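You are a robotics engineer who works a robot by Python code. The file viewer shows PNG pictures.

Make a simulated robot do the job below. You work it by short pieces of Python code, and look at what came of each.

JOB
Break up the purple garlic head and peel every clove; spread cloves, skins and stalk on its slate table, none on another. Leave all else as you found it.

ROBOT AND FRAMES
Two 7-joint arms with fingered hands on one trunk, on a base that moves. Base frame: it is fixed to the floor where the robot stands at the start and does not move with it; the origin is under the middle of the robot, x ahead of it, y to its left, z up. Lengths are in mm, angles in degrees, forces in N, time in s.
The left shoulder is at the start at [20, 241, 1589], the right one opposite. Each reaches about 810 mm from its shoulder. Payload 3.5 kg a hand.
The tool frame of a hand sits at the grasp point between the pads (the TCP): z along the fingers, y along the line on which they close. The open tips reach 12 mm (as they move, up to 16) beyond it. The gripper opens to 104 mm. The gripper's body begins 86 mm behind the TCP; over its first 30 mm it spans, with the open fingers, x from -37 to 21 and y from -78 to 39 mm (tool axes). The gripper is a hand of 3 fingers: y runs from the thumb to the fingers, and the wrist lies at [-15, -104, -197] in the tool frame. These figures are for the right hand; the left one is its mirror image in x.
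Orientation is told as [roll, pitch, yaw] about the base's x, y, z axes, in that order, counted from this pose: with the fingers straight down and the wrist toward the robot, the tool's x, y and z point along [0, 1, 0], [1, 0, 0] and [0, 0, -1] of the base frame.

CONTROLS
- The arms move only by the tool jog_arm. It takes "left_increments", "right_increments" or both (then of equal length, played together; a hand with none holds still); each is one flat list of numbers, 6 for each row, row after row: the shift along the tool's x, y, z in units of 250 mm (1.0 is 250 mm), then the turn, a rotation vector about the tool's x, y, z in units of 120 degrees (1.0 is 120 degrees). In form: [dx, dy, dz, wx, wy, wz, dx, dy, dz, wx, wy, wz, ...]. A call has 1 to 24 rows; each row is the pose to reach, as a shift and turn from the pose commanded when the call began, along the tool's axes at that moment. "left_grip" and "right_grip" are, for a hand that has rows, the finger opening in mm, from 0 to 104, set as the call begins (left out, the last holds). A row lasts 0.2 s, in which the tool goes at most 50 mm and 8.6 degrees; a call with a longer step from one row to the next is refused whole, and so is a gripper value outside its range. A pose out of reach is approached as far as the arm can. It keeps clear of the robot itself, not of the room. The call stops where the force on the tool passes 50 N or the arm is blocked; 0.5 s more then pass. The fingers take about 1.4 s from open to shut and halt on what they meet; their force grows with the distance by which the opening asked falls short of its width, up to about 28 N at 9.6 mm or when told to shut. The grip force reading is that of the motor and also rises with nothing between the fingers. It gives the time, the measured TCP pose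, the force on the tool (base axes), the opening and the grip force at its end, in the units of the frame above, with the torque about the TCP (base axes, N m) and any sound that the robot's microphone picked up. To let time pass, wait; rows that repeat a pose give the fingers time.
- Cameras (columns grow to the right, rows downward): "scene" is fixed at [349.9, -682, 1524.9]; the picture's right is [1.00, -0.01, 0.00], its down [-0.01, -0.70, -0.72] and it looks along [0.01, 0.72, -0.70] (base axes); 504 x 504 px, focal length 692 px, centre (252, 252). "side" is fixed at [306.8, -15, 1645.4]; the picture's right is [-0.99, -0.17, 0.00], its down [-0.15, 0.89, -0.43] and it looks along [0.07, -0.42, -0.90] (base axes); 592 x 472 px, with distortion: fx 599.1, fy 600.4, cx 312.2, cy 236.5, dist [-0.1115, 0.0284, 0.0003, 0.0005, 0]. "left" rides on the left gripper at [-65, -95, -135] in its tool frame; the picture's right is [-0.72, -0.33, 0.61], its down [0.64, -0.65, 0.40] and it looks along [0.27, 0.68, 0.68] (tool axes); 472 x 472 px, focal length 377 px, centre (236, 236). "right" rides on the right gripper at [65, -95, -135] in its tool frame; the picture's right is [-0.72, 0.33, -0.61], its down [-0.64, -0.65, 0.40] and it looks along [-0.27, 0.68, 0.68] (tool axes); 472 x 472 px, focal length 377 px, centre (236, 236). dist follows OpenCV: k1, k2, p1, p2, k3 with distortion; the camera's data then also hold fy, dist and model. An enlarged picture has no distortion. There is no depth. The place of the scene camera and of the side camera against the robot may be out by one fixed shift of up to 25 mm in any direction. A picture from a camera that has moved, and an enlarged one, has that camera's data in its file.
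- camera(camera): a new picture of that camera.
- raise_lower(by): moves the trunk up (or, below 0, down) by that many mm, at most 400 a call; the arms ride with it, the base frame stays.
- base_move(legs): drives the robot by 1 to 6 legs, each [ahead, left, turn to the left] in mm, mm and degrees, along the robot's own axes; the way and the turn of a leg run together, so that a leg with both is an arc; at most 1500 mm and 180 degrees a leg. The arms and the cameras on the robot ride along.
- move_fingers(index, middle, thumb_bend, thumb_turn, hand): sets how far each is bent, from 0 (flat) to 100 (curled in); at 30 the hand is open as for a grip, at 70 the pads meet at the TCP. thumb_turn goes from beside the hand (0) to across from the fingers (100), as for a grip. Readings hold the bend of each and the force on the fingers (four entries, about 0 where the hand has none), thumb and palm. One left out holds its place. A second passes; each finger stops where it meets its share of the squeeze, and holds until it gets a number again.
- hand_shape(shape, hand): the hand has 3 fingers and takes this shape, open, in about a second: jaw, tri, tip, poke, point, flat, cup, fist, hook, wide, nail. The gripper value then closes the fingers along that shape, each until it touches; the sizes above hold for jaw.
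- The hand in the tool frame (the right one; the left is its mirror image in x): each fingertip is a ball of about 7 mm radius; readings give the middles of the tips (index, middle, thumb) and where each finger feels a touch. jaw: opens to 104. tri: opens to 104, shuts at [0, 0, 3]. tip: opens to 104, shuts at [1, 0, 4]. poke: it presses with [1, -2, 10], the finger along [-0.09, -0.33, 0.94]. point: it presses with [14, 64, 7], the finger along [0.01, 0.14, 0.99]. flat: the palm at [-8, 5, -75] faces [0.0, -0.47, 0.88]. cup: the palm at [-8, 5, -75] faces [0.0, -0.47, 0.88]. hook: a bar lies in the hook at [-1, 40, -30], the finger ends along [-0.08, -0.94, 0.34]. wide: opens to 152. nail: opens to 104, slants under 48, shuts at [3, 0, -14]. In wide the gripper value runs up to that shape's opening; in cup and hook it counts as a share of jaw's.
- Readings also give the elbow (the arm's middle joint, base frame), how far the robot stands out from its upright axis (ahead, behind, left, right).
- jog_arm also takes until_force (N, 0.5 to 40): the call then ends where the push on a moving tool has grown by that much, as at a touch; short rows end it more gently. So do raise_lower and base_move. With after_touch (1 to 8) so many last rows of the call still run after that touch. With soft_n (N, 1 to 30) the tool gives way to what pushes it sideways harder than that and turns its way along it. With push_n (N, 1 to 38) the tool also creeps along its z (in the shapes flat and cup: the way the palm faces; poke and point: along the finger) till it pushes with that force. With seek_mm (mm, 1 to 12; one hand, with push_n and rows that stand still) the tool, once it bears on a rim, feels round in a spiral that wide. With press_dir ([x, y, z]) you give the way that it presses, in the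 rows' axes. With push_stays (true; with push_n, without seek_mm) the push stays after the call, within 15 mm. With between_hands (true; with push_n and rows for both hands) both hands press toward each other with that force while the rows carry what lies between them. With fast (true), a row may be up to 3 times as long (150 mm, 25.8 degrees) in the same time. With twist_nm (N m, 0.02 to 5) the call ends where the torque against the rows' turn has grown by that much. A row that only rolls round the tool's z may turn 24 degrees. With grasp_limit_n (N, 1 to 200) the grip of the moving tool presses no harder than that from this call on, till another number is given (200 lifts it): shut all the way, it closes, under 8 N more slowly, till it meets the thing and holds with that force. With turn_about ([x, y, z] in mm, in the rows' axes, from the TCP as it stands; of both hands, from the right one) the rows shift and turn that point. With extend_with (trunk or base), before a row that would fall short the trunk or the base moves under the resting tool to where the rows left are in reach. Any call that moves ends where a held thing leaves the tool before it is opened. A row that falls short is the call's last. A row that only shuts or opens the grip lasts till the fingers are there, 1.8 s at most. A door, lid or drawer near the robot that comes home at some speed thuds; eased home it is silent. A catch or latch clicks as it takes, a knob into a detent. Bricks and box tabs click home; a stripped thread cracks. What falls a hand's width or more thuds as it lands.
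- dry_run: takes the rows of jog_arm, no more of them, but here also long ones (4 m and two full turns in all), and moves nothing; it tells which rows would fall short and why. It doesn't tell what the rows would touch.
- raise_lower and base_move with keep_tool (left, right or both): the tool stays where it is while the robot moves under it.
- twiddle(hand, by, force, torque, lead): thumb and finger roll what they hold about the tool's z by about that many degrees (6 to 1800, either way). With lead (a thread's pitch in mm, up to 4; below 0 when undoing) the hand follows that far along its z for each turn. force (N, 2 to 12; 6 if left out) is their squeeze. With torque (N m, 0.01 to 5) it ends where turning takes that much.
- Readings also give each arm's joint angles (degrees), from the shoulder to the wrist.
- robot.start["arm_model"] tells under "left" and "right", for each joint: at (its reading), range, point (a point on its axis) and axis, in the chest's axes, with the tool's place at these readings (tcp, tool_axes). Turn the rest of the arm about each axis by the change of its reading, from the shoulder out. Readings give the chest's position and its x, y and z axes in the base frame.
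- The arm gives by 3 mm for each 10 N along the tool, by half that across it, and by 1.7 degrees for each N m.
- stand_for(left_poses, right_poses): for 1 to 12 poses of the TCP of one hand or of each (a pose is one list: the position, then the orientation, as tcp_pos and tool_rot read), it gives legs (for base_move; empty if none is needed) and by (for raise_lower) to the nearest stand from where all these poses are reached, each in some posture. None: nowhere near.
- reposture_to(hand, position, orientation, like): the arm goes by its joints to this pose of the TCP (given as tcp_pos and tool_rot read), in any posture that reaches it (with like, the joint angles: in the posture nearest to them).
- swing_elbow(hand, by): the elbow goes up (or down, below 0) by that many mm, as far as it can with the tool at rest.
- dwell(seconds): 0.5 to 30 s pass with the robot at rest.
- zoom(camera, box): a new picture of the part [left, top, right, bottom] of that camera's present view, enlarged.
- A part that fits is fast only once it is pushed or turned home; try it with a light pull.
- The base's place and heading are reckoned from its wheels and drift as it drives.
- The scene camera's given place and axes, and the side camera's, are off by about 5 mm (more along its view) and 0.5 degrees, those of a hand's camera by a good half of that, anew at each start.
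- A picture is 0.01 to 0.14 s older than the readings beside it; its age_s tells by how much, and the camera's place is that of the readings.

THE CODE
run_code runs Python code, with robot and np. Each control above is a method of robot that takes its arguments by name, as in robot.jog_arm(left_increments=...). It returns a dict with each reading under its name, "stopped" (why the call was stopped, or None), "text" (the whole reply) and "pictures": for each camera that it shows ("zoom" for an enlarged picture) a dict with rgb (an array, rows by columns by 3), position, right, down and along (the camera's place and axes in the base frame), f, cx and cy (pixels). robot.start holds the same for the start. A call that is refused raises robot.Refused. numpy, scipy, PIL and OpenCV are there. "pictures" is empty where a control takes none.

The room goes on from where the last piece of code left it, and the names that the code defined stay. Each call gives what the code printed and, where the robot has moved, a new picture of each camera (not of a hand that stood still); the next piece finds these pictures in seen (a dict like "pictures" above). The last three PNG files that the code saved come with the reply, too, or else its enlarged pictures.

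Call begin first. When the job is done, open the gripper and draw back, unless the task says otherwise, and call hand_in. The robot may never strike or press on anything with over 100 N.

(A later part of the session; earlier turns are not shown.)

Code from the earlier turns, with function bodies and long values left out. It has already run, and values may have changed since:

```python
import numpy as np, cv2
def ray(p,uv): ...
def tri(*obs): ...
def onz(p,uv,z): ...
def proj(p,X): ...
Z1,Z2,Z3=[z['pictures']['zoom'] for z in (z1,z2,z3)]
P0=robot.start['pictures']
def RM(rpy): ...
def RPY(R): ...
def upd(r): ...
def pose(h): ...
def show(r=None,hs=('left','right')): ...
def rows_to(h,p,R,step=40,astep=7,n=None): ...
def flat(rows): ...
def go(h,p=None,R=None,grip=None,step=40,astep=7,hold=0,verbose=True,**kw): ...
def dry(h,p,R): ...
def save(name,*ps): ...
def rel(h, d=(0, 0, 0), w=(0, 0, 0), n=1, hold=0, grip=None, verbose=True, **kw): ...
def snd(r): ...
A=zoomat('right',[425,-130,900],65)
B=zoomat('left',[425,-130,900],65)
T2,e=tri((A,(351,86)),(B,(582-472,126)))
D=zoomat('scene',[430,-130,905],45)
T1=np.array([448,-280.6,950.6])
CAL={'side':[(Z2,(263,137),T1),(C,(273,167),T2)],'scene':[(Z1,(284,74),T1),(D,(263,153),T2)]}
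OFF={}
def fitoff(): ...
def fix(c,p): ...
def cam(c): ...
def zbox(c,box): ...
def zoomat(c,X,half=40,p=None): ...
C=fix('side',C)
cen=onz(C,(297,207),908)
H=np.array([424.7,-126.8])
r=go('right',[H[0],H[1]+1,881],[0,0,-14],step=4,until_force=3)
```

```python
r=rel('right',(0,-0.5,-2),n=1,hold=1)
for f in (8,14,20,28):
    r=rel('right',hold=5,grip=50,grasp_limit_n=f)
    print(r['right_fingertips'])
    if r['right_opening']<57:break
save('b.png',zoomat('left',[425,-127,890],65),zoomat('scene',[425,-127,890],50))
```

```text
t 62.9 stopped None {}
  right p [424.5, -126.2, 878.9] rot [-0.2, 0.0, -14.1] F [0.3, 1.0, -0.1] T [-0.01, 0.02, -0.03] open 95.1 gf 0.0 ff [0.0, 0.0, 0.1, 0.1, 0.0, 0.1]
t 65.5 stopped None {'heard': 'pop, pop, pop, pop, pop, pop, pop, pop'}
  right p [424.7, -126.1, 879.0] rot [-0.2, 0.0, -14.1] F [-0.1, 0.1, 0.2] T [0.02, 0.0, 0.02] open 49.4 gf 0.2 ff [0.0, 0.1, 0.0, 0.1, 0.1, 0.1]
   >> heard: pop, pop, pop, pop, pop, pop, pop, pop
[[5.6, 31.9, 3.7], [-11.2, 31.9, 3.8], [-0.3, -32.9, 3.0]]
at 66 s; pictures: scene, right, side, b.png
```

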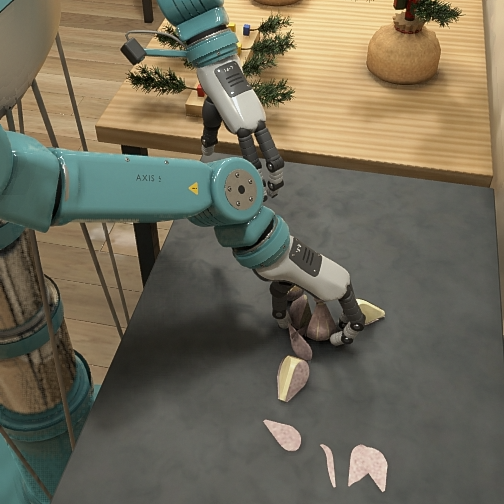

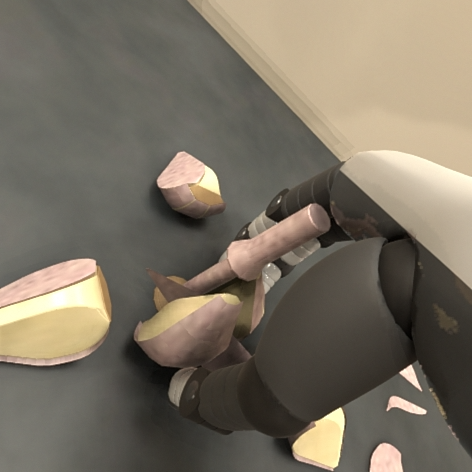

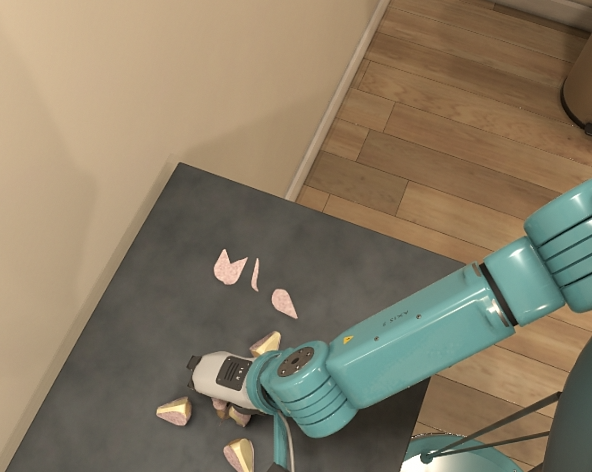

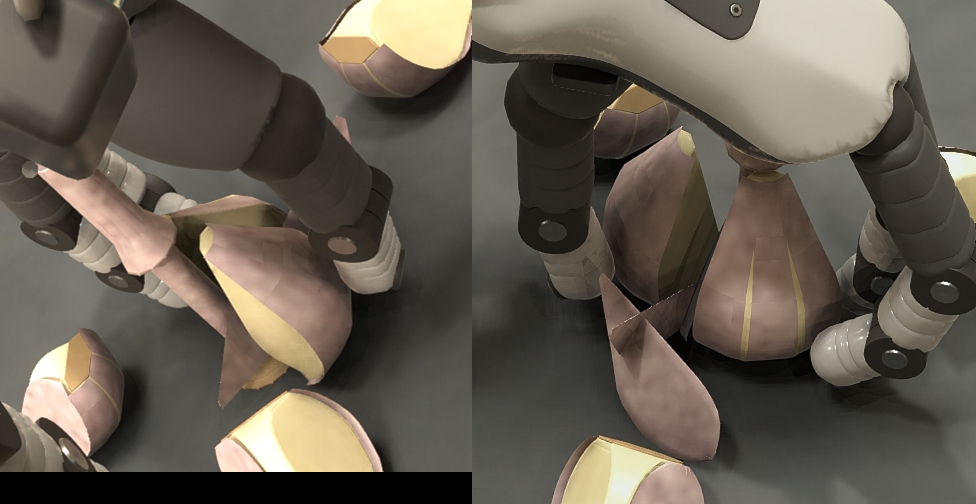

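```python
r=rel('right',(0,0,3),n=2,hold=3,grip=85)
r=rel('right',(0,0,110),n=8,hold=1)
r=go('right',[340,-270,1010],[0,0,15],grip=100,hold=1)
save('b.png',zoomat('side',[425,-135,870],85),zoomat('scene',[425,-135,870],80))
save('c.png',zoomat('left',[425,-135,870],110),zoomat('right',[425,-135,870],130))
```

```text
t 69.3 stopped None {}
  right p [423.7, -127.1, 883.0] rot [-0.2, 0.0, -14.1] F [0.1, -0.5, 0.0] T [-0.01, -0.02, -0.02] open 85.5 gf 0.0 ff [0.0, 0.0, 0.1, 0.1, 0.0, 0.0]
t 71.3 stopped None {}
  right p [423.2, -126.5, 992.3] rot [-0.2, 0.0, -14.1] F [0.4, 0.3, -0.2] T [0.0, -0.01, -0.02] open 85.5 gf 0.0 ff [0.0, 0.0, 0.0, 0.0, 0.1, 0.1]
t 72.9 stopped None {}
  right p [342.1, -269.5, 1011.6] rot [0.0, -0.3, 15.1] F [-0.8, -1.0, 0.4] T [-0.01, 0.0, 0.01] open 96.6 gf 0.0 ff [0.0, 0.1, 0.0, 0.1, 0.0, 0.1]
at 73 s; pictures: scene, right, side, b.png, c.png
```

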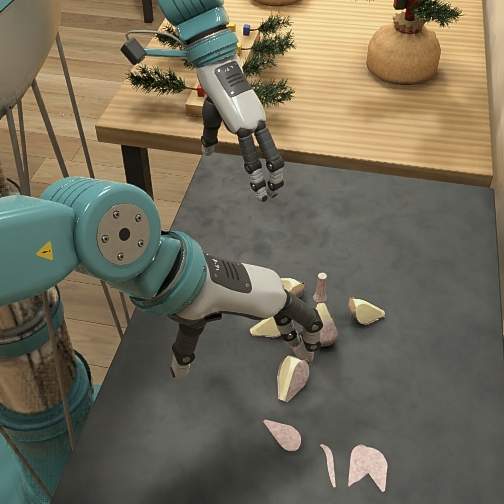

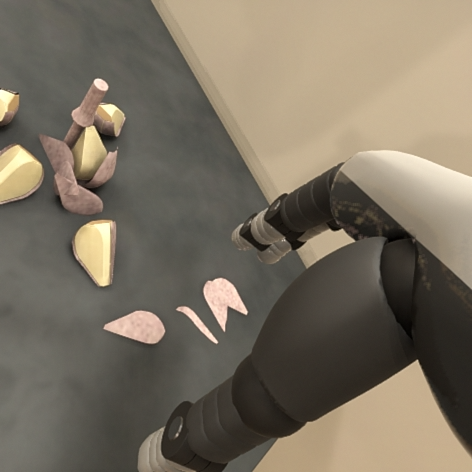

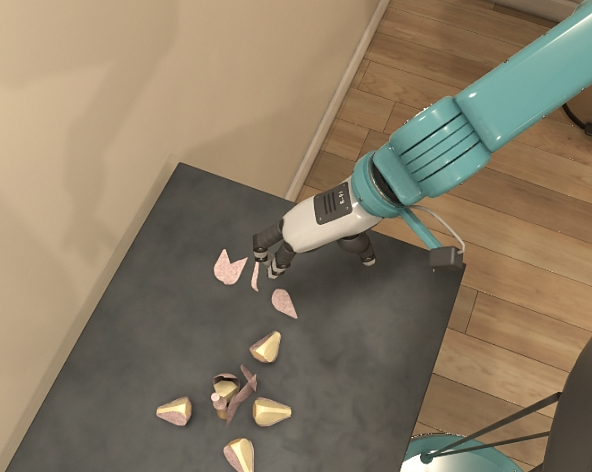

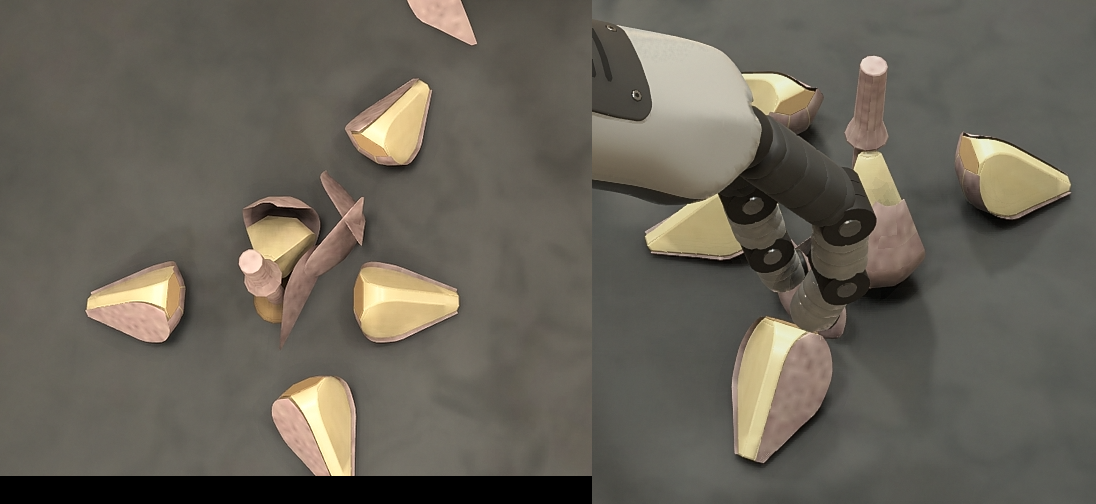

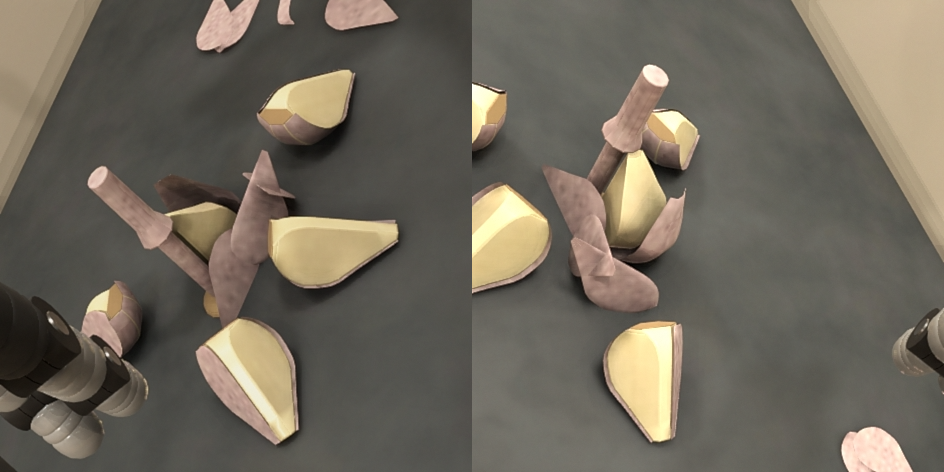

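```python
sd=cam('side')
pts={'c1':(174,411),'c2':(239,456),'c3':(271,411),'c4':(266,347),'c5':(226,388),'stalkfoot':(223,412),'cluster':(243,392),'s1':(284,303),'s2':(255,274),'s3':(228,268)}
for k,uv in pts.items(): print(k,onz(sd,uv,868))
save('a.png',zoomat('right',[440,-315,862],50),zoomat('left',[440,-315,862],40))
save('b.png',zoomat('right',[420,-145,880],55),zoomat('left',[420,-145,880],55))
save('c.png',zoomat('side',[420,-145,880],39),zoomat('side',[440,-315,862],39))
```

```text
c1 [495.3 -97.9 868. ]
c2 [401.8 -59.2 868. ]
c3 [ 373.6 -120.2  868. ]
c4 [ 396.4 -200.6  868. ]
c5 [ 436.4 -138.5  868. ]
stalkfoot [ 433.3 -108.1  868. ]
cluster [ 413.7 -137.4  868. ]
s1 [ 384.5 -264.8  868. ]
s2 [ 432.3 -299.5  868. ]
s3 [ 471.5 -301.8  868. ]
at 73 s; pictures: a.png, b.png, c.png
```

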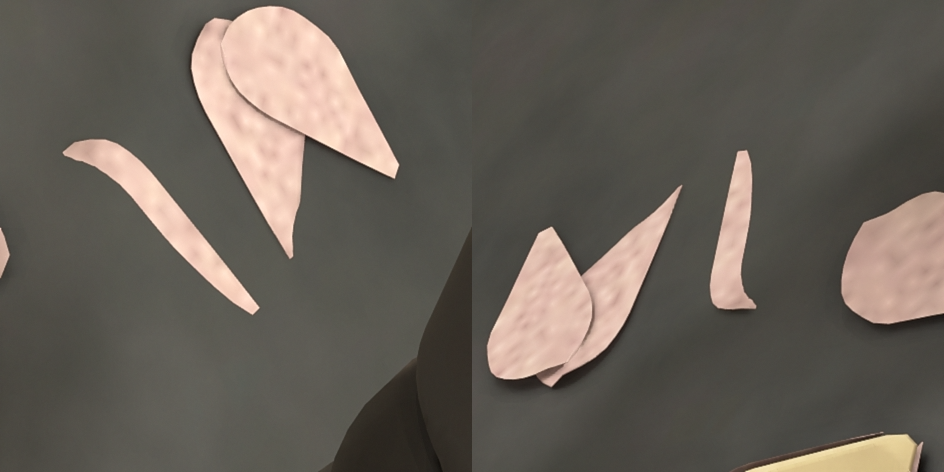

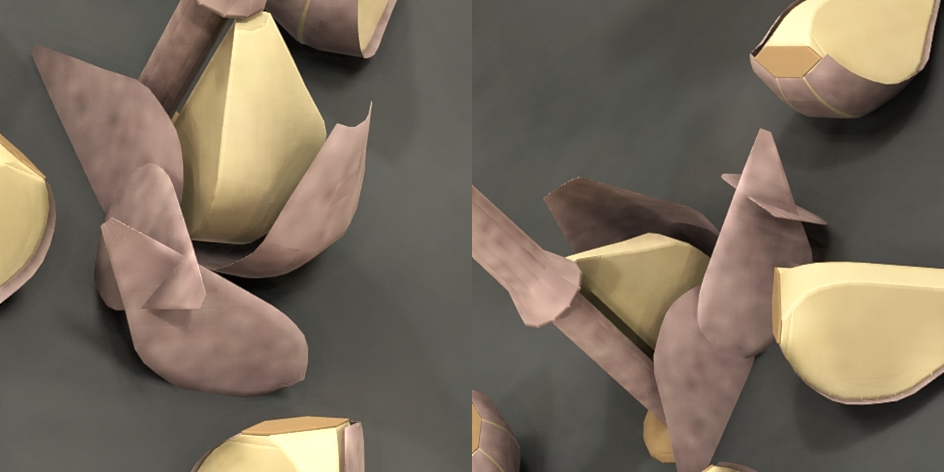

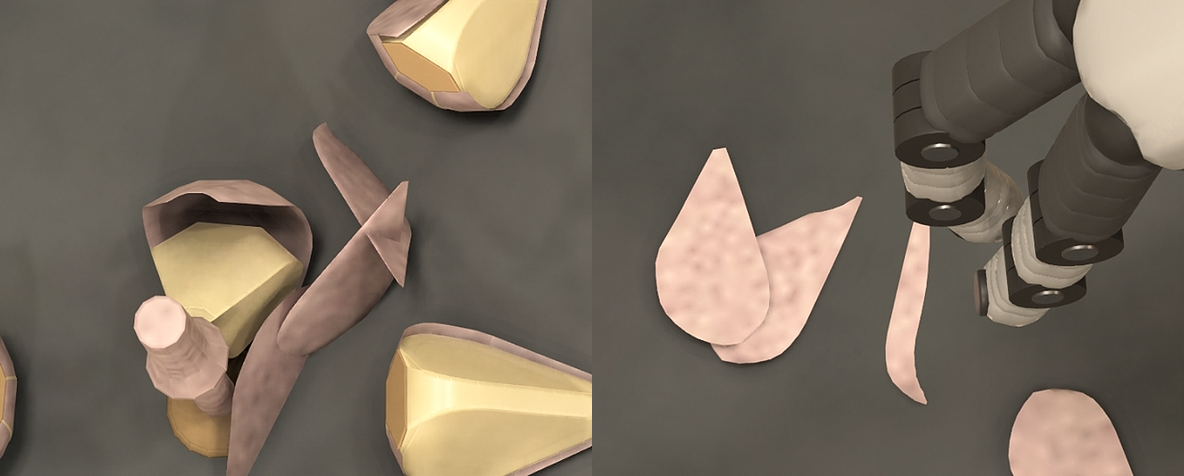

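```python
r=upd(robot.dwell(seconds=3));snd(r)
r=go('left',[400,-10,945],[0,0,-65])
save('b.png',zoomat('right',[420,-145,880],55),zoomat('left',[420,-135,880],75))
save('c.png',zoomat('left',[495,-98,868],45),zoomat('left',[402,-59,868],55))
```

```text
t 77.0 stopped None {}
  left p [401.6, -8.0, 945.5] rot [0.2, 0.0, -64.8] F [0.8, 0.4, 0.4] T [-0.01, 0.01, 0.01] open 103.6 gf 0.0 ff [0.0, 0.0, 0.0, 0.1, 0.1, 0.1]
at 77 s; pictures: scene, left, side, b.png, c.png
```

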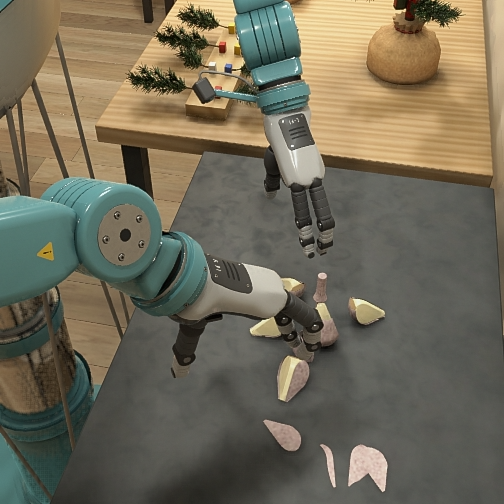

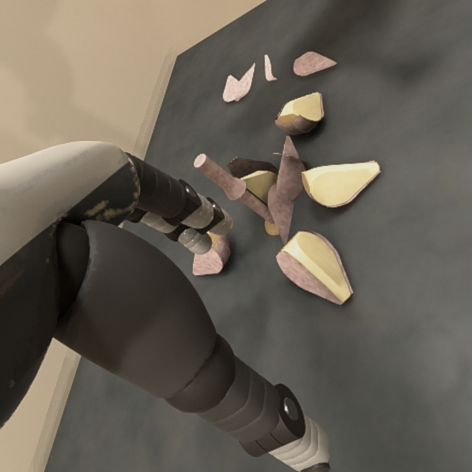

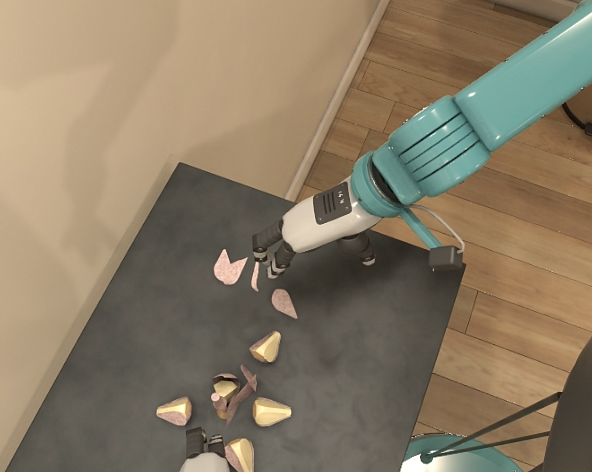

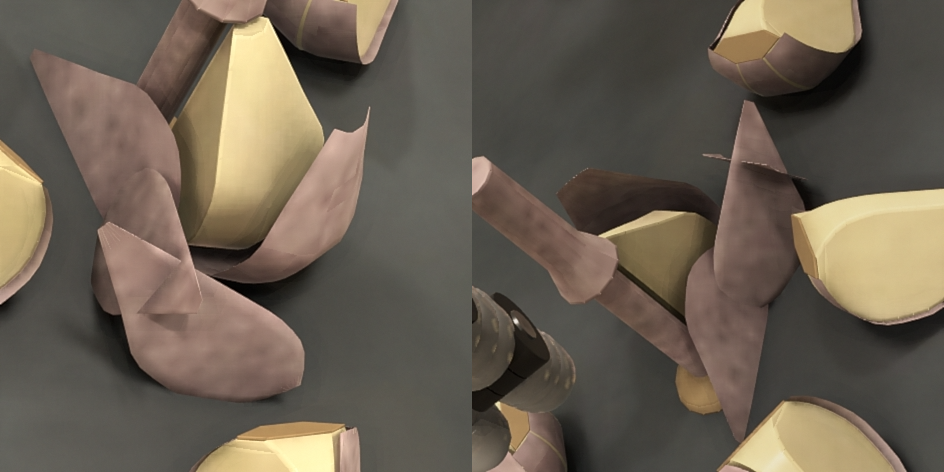

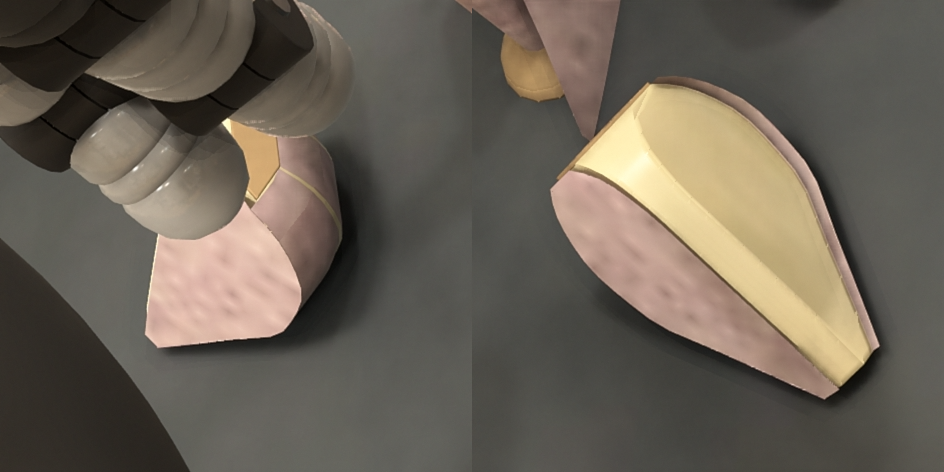

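```python
def projN(p,X):
    d=X-p['position'];w=d@p['along']
    x=d@p['right']/w;y=d@p['down']/w
    fy=p['f']
    if 'dist' in p and p.get('dist') is not None:
        k1,k2,p1,p2,k3=p['dist'];r2=x*x+y*y;s=1+k1*r2+k2*r2*r2+k3*r2**3
        x,y=x*s+2*p1*x*y+p2*(r2+2*x*x),y*s+p1*(r2+2*y*y)+2*p2*x*y;fy=p['fy']
    u=p['f']*x+p['cx'];v=fy*y+p['cy'];u[w<1]=-1
    return u,v
def top(p,c,half,z=861,N=500,grid=None,marks=()):
    s=2*half/N
    xs=c[0]+(np.arange(N)+.5-N/2)*s;ys=c[1]-(np.arange(N)+.5-N/2)*s
    X=np.stack([*np.meshgrid(xs,ys),np.full((N,N),float(z))],-1)
    u,v=projN(p,X)
    im=cv2.remap(np.ascontiguousarray(p['rgb']),(u-.5).astype('f4'),(v-.5).astype('f4'),cv2.INTER_CUBIC)
    g=grid or (10 if half<=50 else 20 if half<=110 else 50)
    ov=im.copy()
    px=lambda x,y:(int(round((x-c[0])/s+N/2)),int(round((c[1]-y)/s+N/2)))
    gx=np.arange(np.ceil((c[0]-half)/g)*g,c[0]+half,g);gy=np.arange(np.ceil((c[1]-half)/g)*g,c[1]+half,g)
    for x in gx:cv2.line(ov,(px(x,0)[0],0),(px(x,0)[0],N),(0,255,255),1)
    for y in gy:cv2.line(ov,(0,px(0,y)[1]),(N,px(0,y)[1]),(0,255,255),1)
    im=cv2.addWeighted(ov,.22,im,.78,0)
    for x in gx:cv2.putText(im,'%d'%x,(px(x,0)[0]-11,N-4),0,.36,(255,255,255),1,cv2.LINE_AA)
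    for y in gy:cv2.putText(im,'%d'%y,(1,px(0,y)[1]+4),0,.36,(255,255,255),1,cv2.LINE_AA)
    for m in marks:cv2.drawMarker(im,px(m[0],m[1]),(255,0,0),cv2.MARKER_CROSS,10,1)
    return im
def topz(c,X,half=45,z=None,N=500,marks=()):
    z=z if z is not None else X[2]
    p=cam(c);P=np.array([X[0],X[1],z],float)
    pts=np.array([proj(p,P+[a*half,b*half,0]) for a in(-1,1) for b in(-1,1)])
    H,W=p['rgb'].shape[:2]
    lo=pts.min(0);hi=pts.max(0);m=(lo+hi)/2;h=min(max((hi-lo).max()/2,20),H/2-1)
    m=np.clip(m,[h,h],[W-h,H-h])
    return top(zbox(c,[m[0]-h,m[1]-h,m[0]+h,m[1]+h]),P,half,z,N,marks=marks)
r=go('left',[380,70,960],[0,0,-60])
save('a.png',top(cam('side'),[440,-110],380,860,600),top(cam('scene'),[440,-110],380,860,600))
save('b.png',topz('side',[402,-59,872],40),topz('left',[402,-59,872],40))
```

```text
t 78.2 stopped None {}
  left p [378.0, 69.2, 960.5] rot [-0.1, -0.2, -60.3] F [0.1, -0.4, -0.6] T [0.01, 0.01, -0.01] open 103.6 gf 0.1 ff [0.0, 0.0, 0.1, 0.0, 0.0, 0.0]
at 78 s; pictures: scene, left, side, a.png, b.png
```

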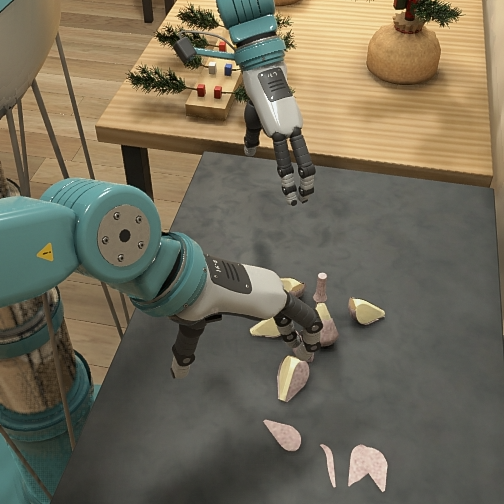

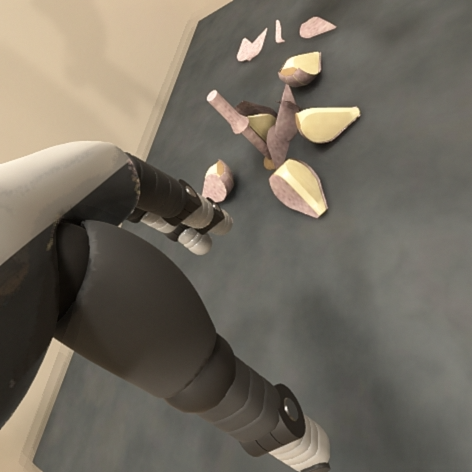

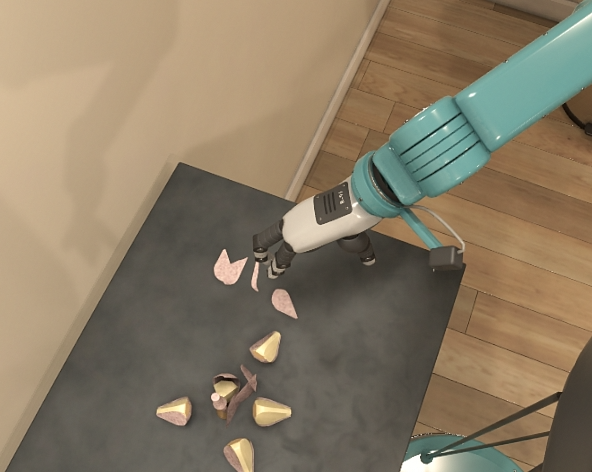

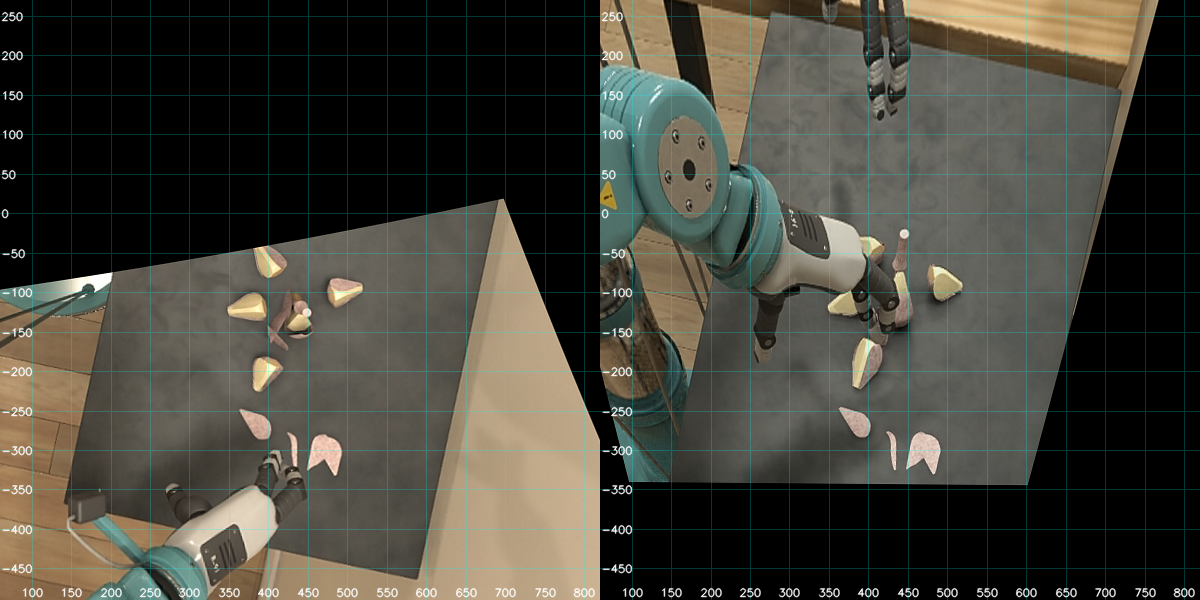

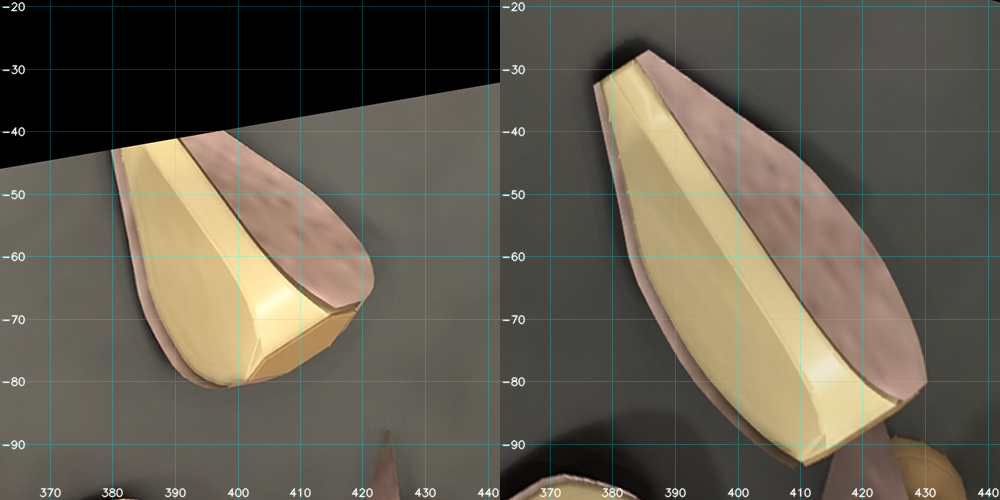

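```python
r=go('left',[400,150,1000],[0,0,-50])
r=go('right',[402,-63,990],[0,0,30],grip=58,hold=1)
r=go('right',[402,-63,900],[0,0,30],step=20,hold=1)
r=go('right',[402,-63,874],[0,0,30],step=5,hold=1,until_force=3)
print(r['right_fingertips'])
save('b.png',zoomat('right',[402,-62,870],80),zoomat('left',[402,-62,875],50))
```

```text
t 79.4 stopped None {}
  left p [400.9, 149.9, 999.9] rot [0.3, 0.2, -49.8] F [0.3, 0.5, -0.1] T [0.01, 0.04, -0.01] open 103.6 gf 0.0 ff [0.0, 0.1, 0.1, 0.0, 0.0, 0.0]
t 81.3 stopped None {}
  right p [400.4, -63.7, 991.2] rot [-0.1, 0.1, 29.6] F [0.7, 0.6, -0.1] T [-0.01, -0.02, 0.0] open 57.9 gf 0.1 ff [0.0, 0.0, 0.0, 0.0, 0.0, 0.0]
t 82.6 stopped None {}
  right p [402.6, -62.7, 900.0] rot [0.0, 0.2, 30.1] F [-0.1, 0.7, -0.6] T [0.03, -0.02, -0.02] open 57.9 gf 0.2 ff [0.0, 0.1, 0.1, 0.0, 0.0, 0.0]
t 84.4 stopped None {}
  right p [401.7, -62.6, 872.5] rot [0.4, 0.0, 30.1] F [0.7, -0.4, 0.0] T [-0.02, 0.0, -0.01] open 57.9 gf 0.1 ff [0.0, 0.1, 0.0, 0.0, 0.0, 0.1]
[[6.3, 35.7, 4.6], [-10.6, 35.5, 3.1], [-0.3, -35.5, 3.1]]
at 84 s; pictures: scene, right, left, side, b.png
```

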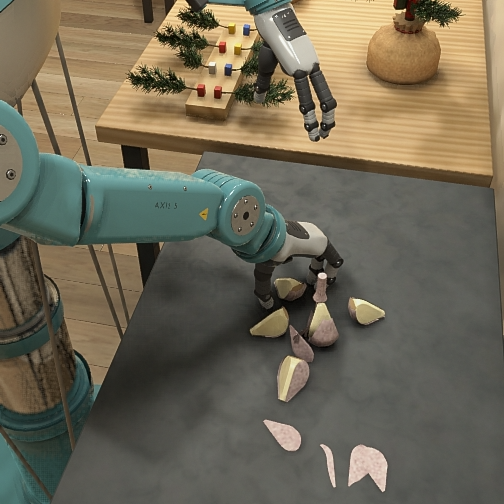

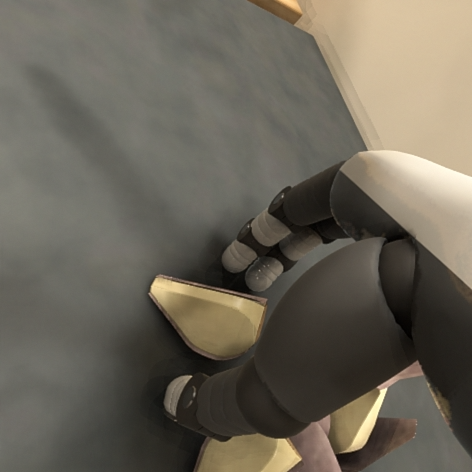

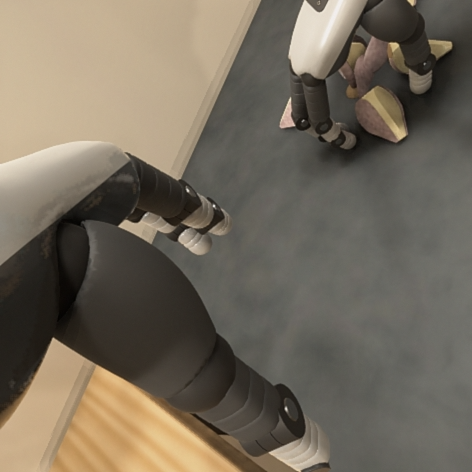

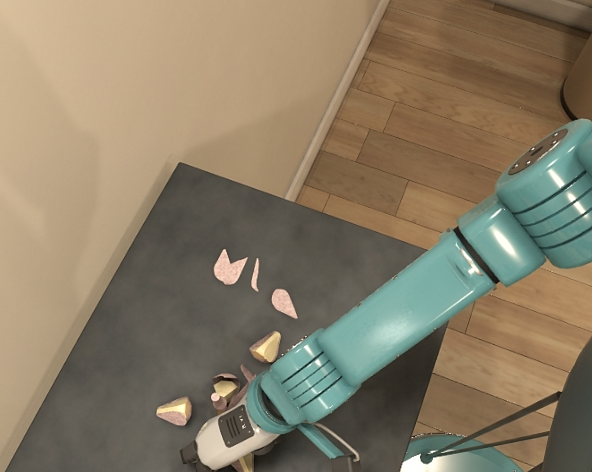

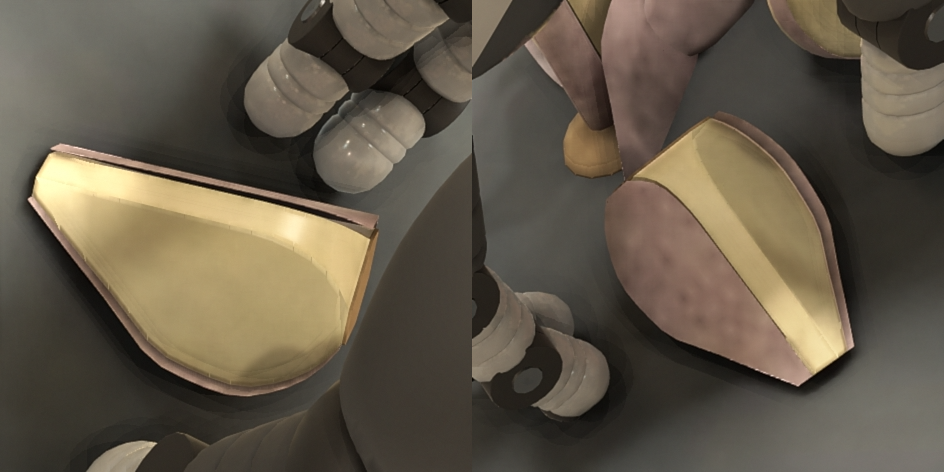

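```python
def ft(r,h):print('   tips',r[h+'_fingertips'],'touch',r.get(h+'_touch'))
r=rel('right',(0,0,1),hold=6,grip=15,grasp_limit_n=3);ft(r,'right')
save('b.png',zoomat('right',[402,-62,870],80),zoomat('left',[402,-62,875],50))
```

```text
t 85.9 stopped None {'heard': 'pop'}
  right p [402.7, -62.4, 875.6] rot [0.4, 0.0, 30.1] F [0.9, 0.2, 1.4] T [-0.01, 0.01, 0.02] open 20.1 gf 3.4 ff [1.9, 1.2, 0.1, 0.0, 3.1, 0.0]
   >> heard: pop
   tips [[6.1, 16.3, 3.9], [-10.8, 16.8, 4.9], [0.8, -19.0, 3.1]] touch [[4.1, 13.2, 5.8], [-7.7, 13.4, 3.1], [-1.4, -15.8, 6.5]]
at 86 s; pictures: scene, right, side, b.png
```

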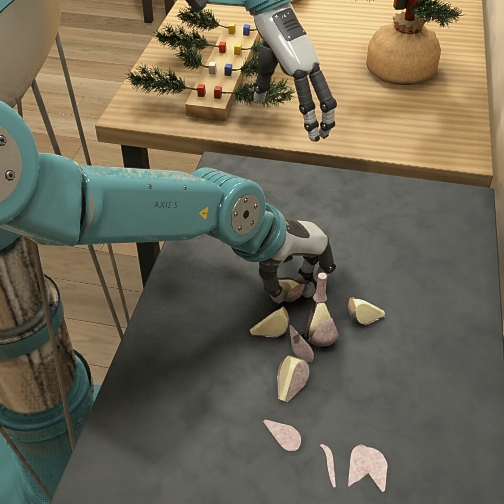

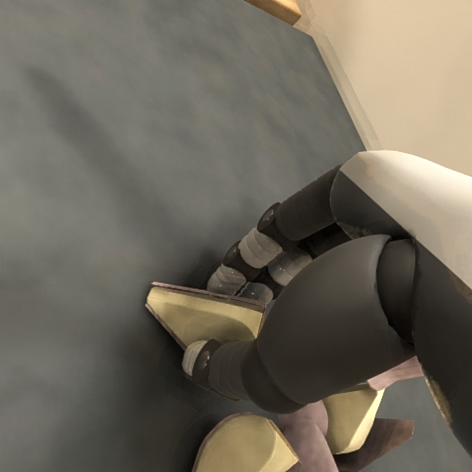

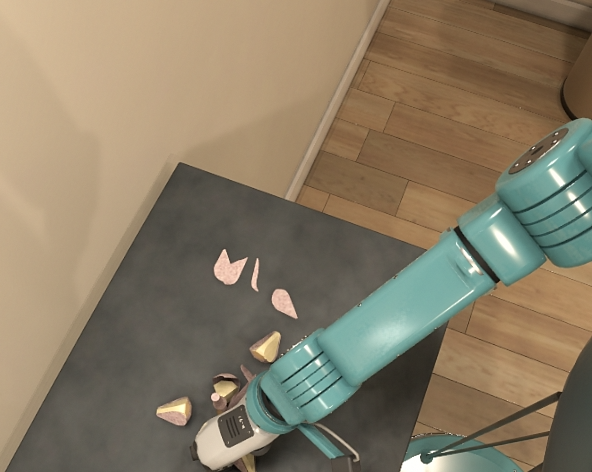

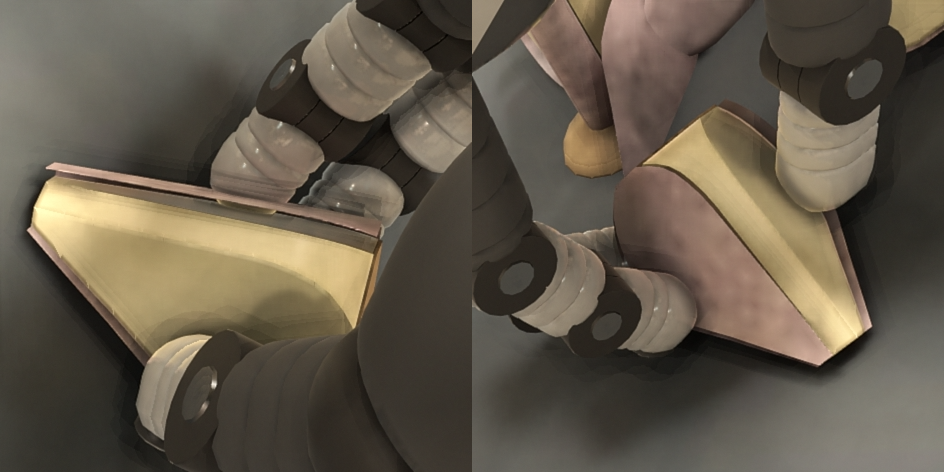

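```python
r=rel('right',(0,0,8),n=4,hold=1);ft(r,'right')
save('b.png',zoomat('right',[402,-62,875],80),zoomat('left',[402,-62,875],50))
```

```text
t 87.3 stopped None {}
  right p [401.4, -63.4, 882.7] rot [0.3, 0.0, 29.9] F [-0.4, 0.0, 0.7] T [-0.01, 0.0, -0.01] open 19.4 gf 3.0 ff [1.5, 1.1, 0.0, 0.2, 2.4, 0.1]
   tips [[6.5, 16.4, 3.9], [-10.8, 16.8, 4.9], [0.8, -19.0, 3.1]] touch [[2.7, 11.2, 6.4], [-7.1, 13.0, 2.7], [-2.1, -13.9, 4.8]]
at 87 s; pictures: scene, right, side, b.png
```

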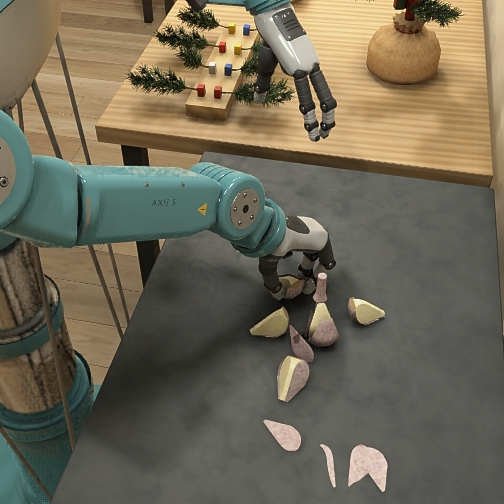

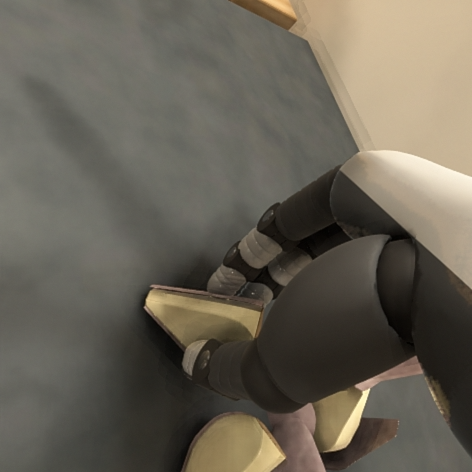

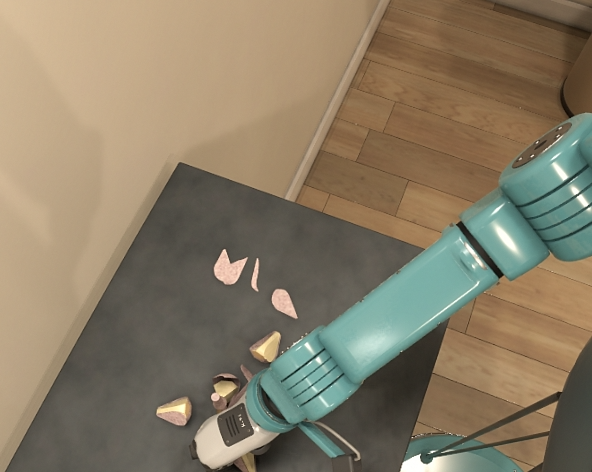

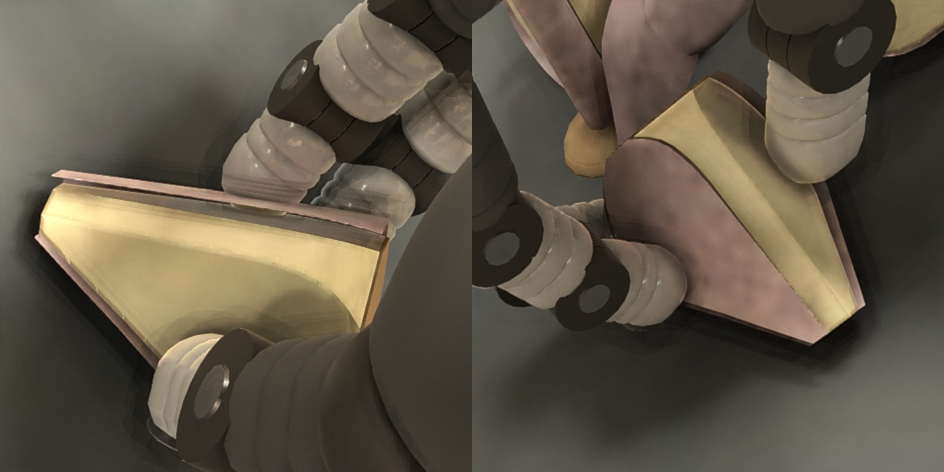

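```python
r=go('left',[450,150,1000],[0,0,-60])
r=go('right',[385,-30,886],[0,0,30],step=8)
r=go('right',[360,30,884],[0,0,30],step=8,hold=1);ft(r,'right');snd(r)
save('b.png',zoomat('right',[360,30,875],80),zoomat('left',[360,30,875],50))
```

```text
t 88.5 stopped None {}
  left p [451.2, 149.9, 999.6] rot [-0.1, -0.2, -59.9] F [0.3, -0.1, 0.1] T [-0.04, 0.01, 0.02] open 103.6 gf 0.1 ff [0.1, 0.0, 0.0, 0.0, 0.0, 0.0]
t 89.8 stopped None {}
  right p [387.3, -29.9, 887.2] rot [-0.5, -0.2, 30.2] F [-0.3, 0.4, 0.2] T [0.01, 0.0, 0.01] open 19.4 gf 3.0 ff [1.6, 1.2, 0.0, 0.1, 2.6, 0.1]
t 92.1 stopped None {}
  right p [357.8, 29.7, 881.7] rot [0.2, 0.1, 30.0] F [0.5, -0.4, 0.9] T [-0.03, 0.04, 0.01] open 19.4 gf 2.8 ff [1.6, 1.2, 0.0, 0.1, 2.5, 0.1]
   tips [[6.5, 16.4, 3.9], [-10.8, 16.8, 4.9], [-0.4, -18.4, 3.2]] touch [[2.7, 11.9, 6.0], [-6.7, 13.4, 3.4], [-1.6, -14.7, 5.3]]
at 92 s; pictures: scene, right, left, side, b.png
```

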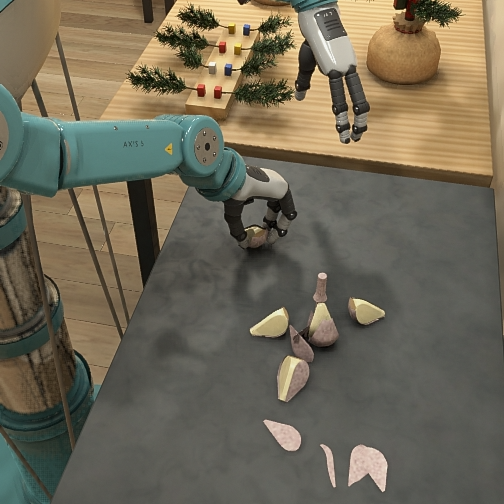

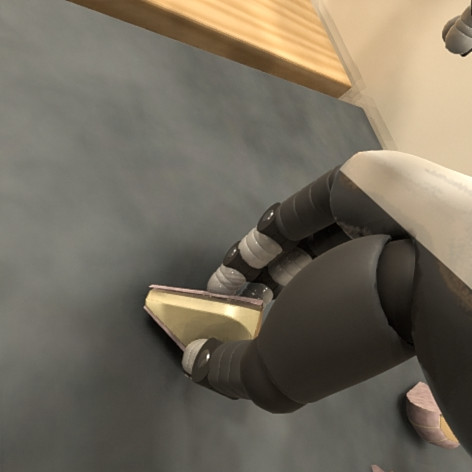

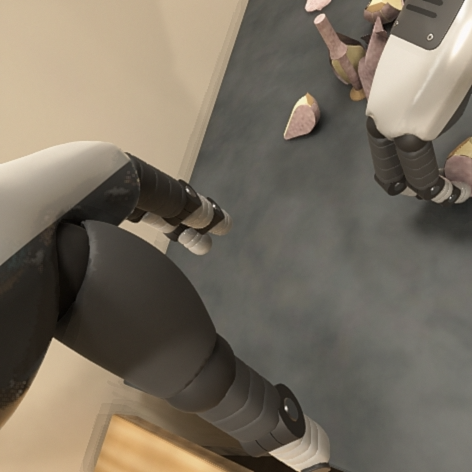

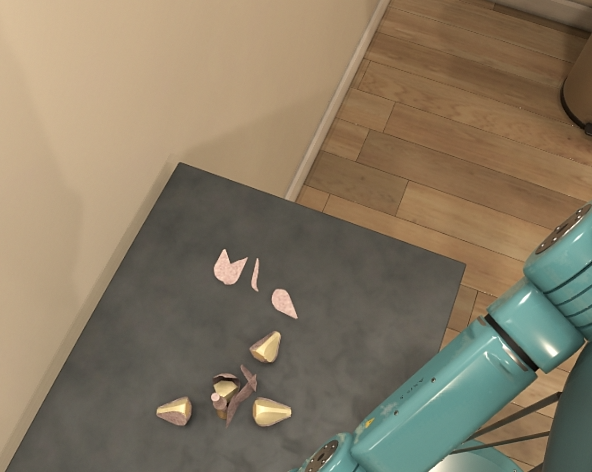

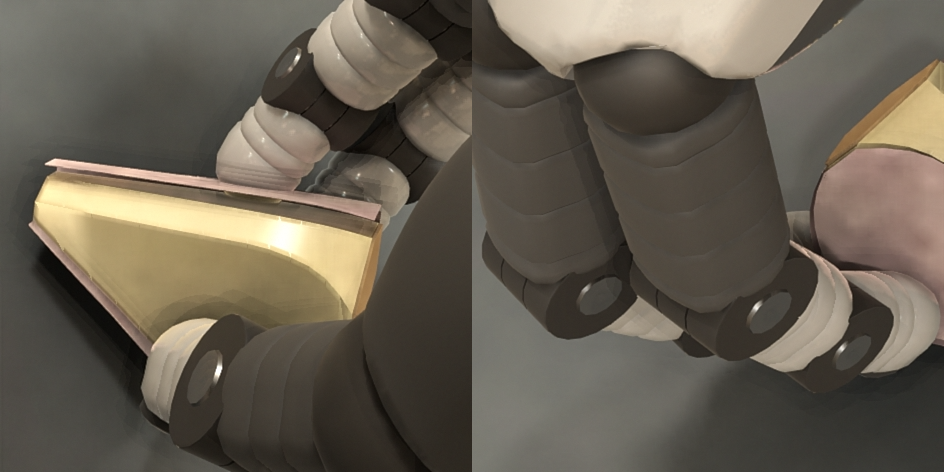

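```python
r=go('right',[360,30,877],[0,0,30],step=3,hold=1)
r=rel('right',hold=6,grip=65)
r=rel('right',(0,0,25),n=3,hold=2)
r=go('left',[430,130,980],[0,0,-85])
save('b.png',zoomat('right',[360,30,870],90),zoomat('left',[360,30,870],55))
```

```text
t 92.8 stopped None {}
  right p [360.1, 29.4, 878.7] rot [0.2, 0.0, 30.0] F [0.1, 0.4, -0.4] T [0.01, 0.03, 0.01] open 19.4 gf 3.5 ff [1.7, 1.3, 0.0, 0.0, 2.5, 0.1]
t 95.6 stopped None {}
  right p [360.0, 29.4, 878.7] rot [0.2, 0.0, 30.0] F [0.2, -0.3, -0.8] T [0.02, -0.01, 0.02] open 63.9 gf 0.1 ff [0.0, 0.0, 0.0, 0.0, 0.1, 0.1]
t 96.7 stopped None {}
  right p [359.3, 29.8, 904.0] rot [0.2, 0.1, 30.0] F [0.2, 0.4, 0.4] T [0.0, 0.0, 0.01] open 63.9 gf 0.1 ff [0.0, 0.0, 0.1, 0.0, 0.0, 0.1]
t 98.0 stopped None {}
  left p [428.4, 129.4, 979.1] rot [-0.3, 0.4, -85.2] F [0.2, -0.5, 0.5] T [-0.01, 0.02, 0.01] open 103.6 gf 0.0 ff [0.1, 0.1, 0.0, 0.0, 0.0, 0.0]
at 98 s; pictures: scene, right, left, side, b.png
```

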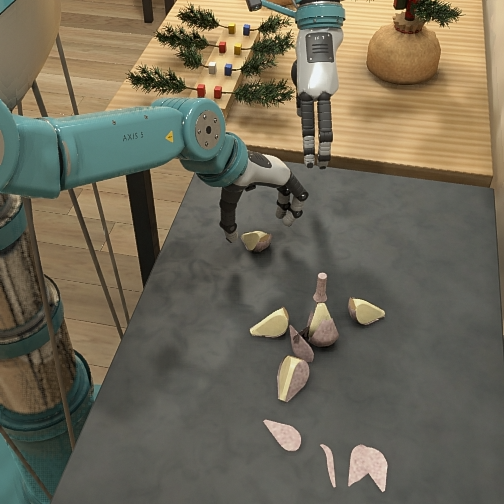

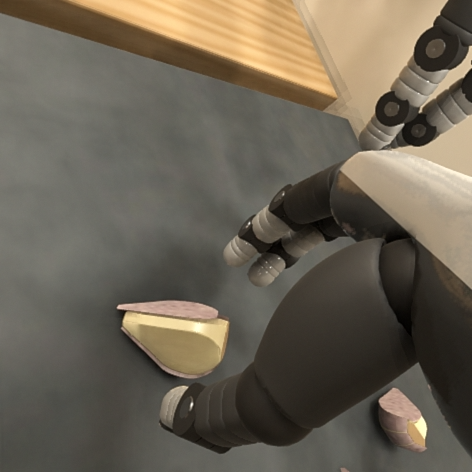

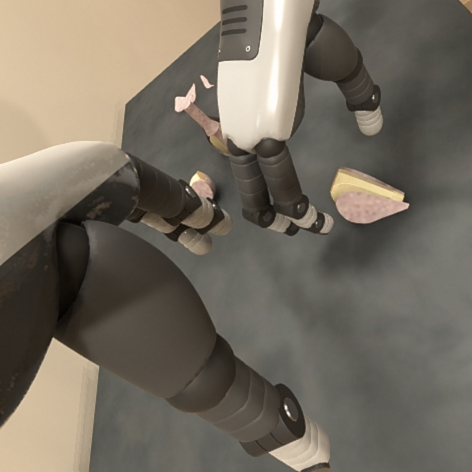

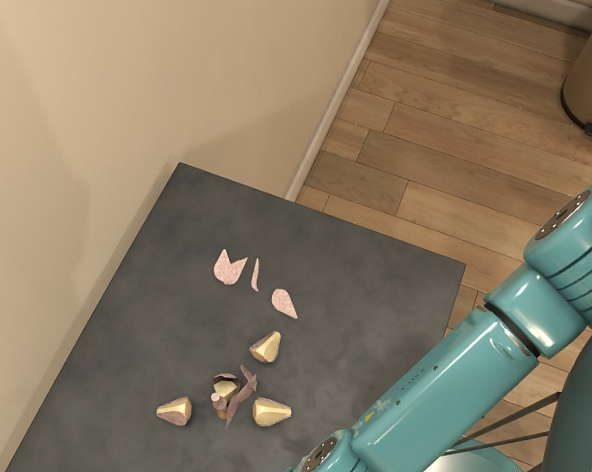

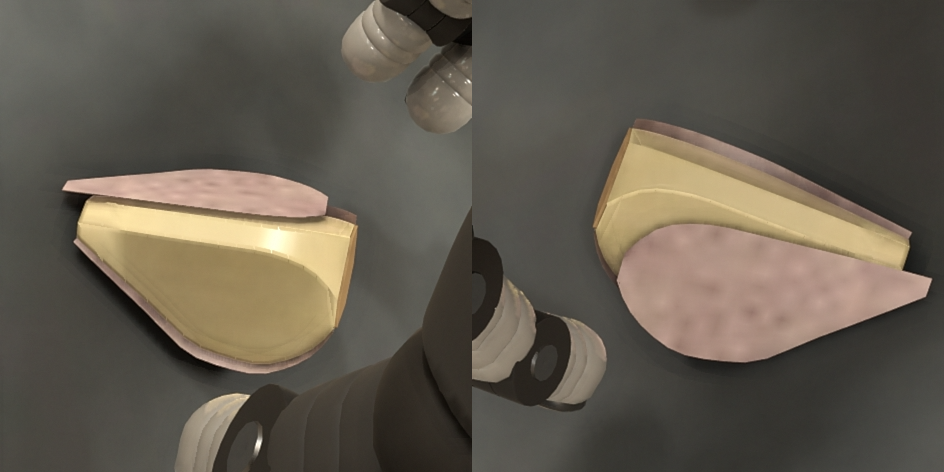

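```python
A=zoomat('right',[360,30,870],90);B=zoomat('left',[360,30,870],55)
print('ridge foot corners',tri((A,(357,226)),(B,(609-472,201))),tri((A,(336,326)),(B,(632-472,128))))
print('tip',tri((A,(90,198)),(B,(903-472,270))),'plate tip',tri((A,(65,186)),(B,(929-472,288))))
save('b.png',top(A,[360,30],45,880),top(B,[360,30],45,880))
```

```text
ridge foot corners (array([370.7,  22.9, 889.4]), array([1.9, 1.9])) (array([360. ,   8.5, 884.5]), array([1.4, 1.4]))
tip (array([339.5,  51. , 860.2]), array([1.3, 1.3])) plate tip (array([337.8,  55.2, 857. ]), array([1., 1.]))
at 98 s; pictures: b.png
```

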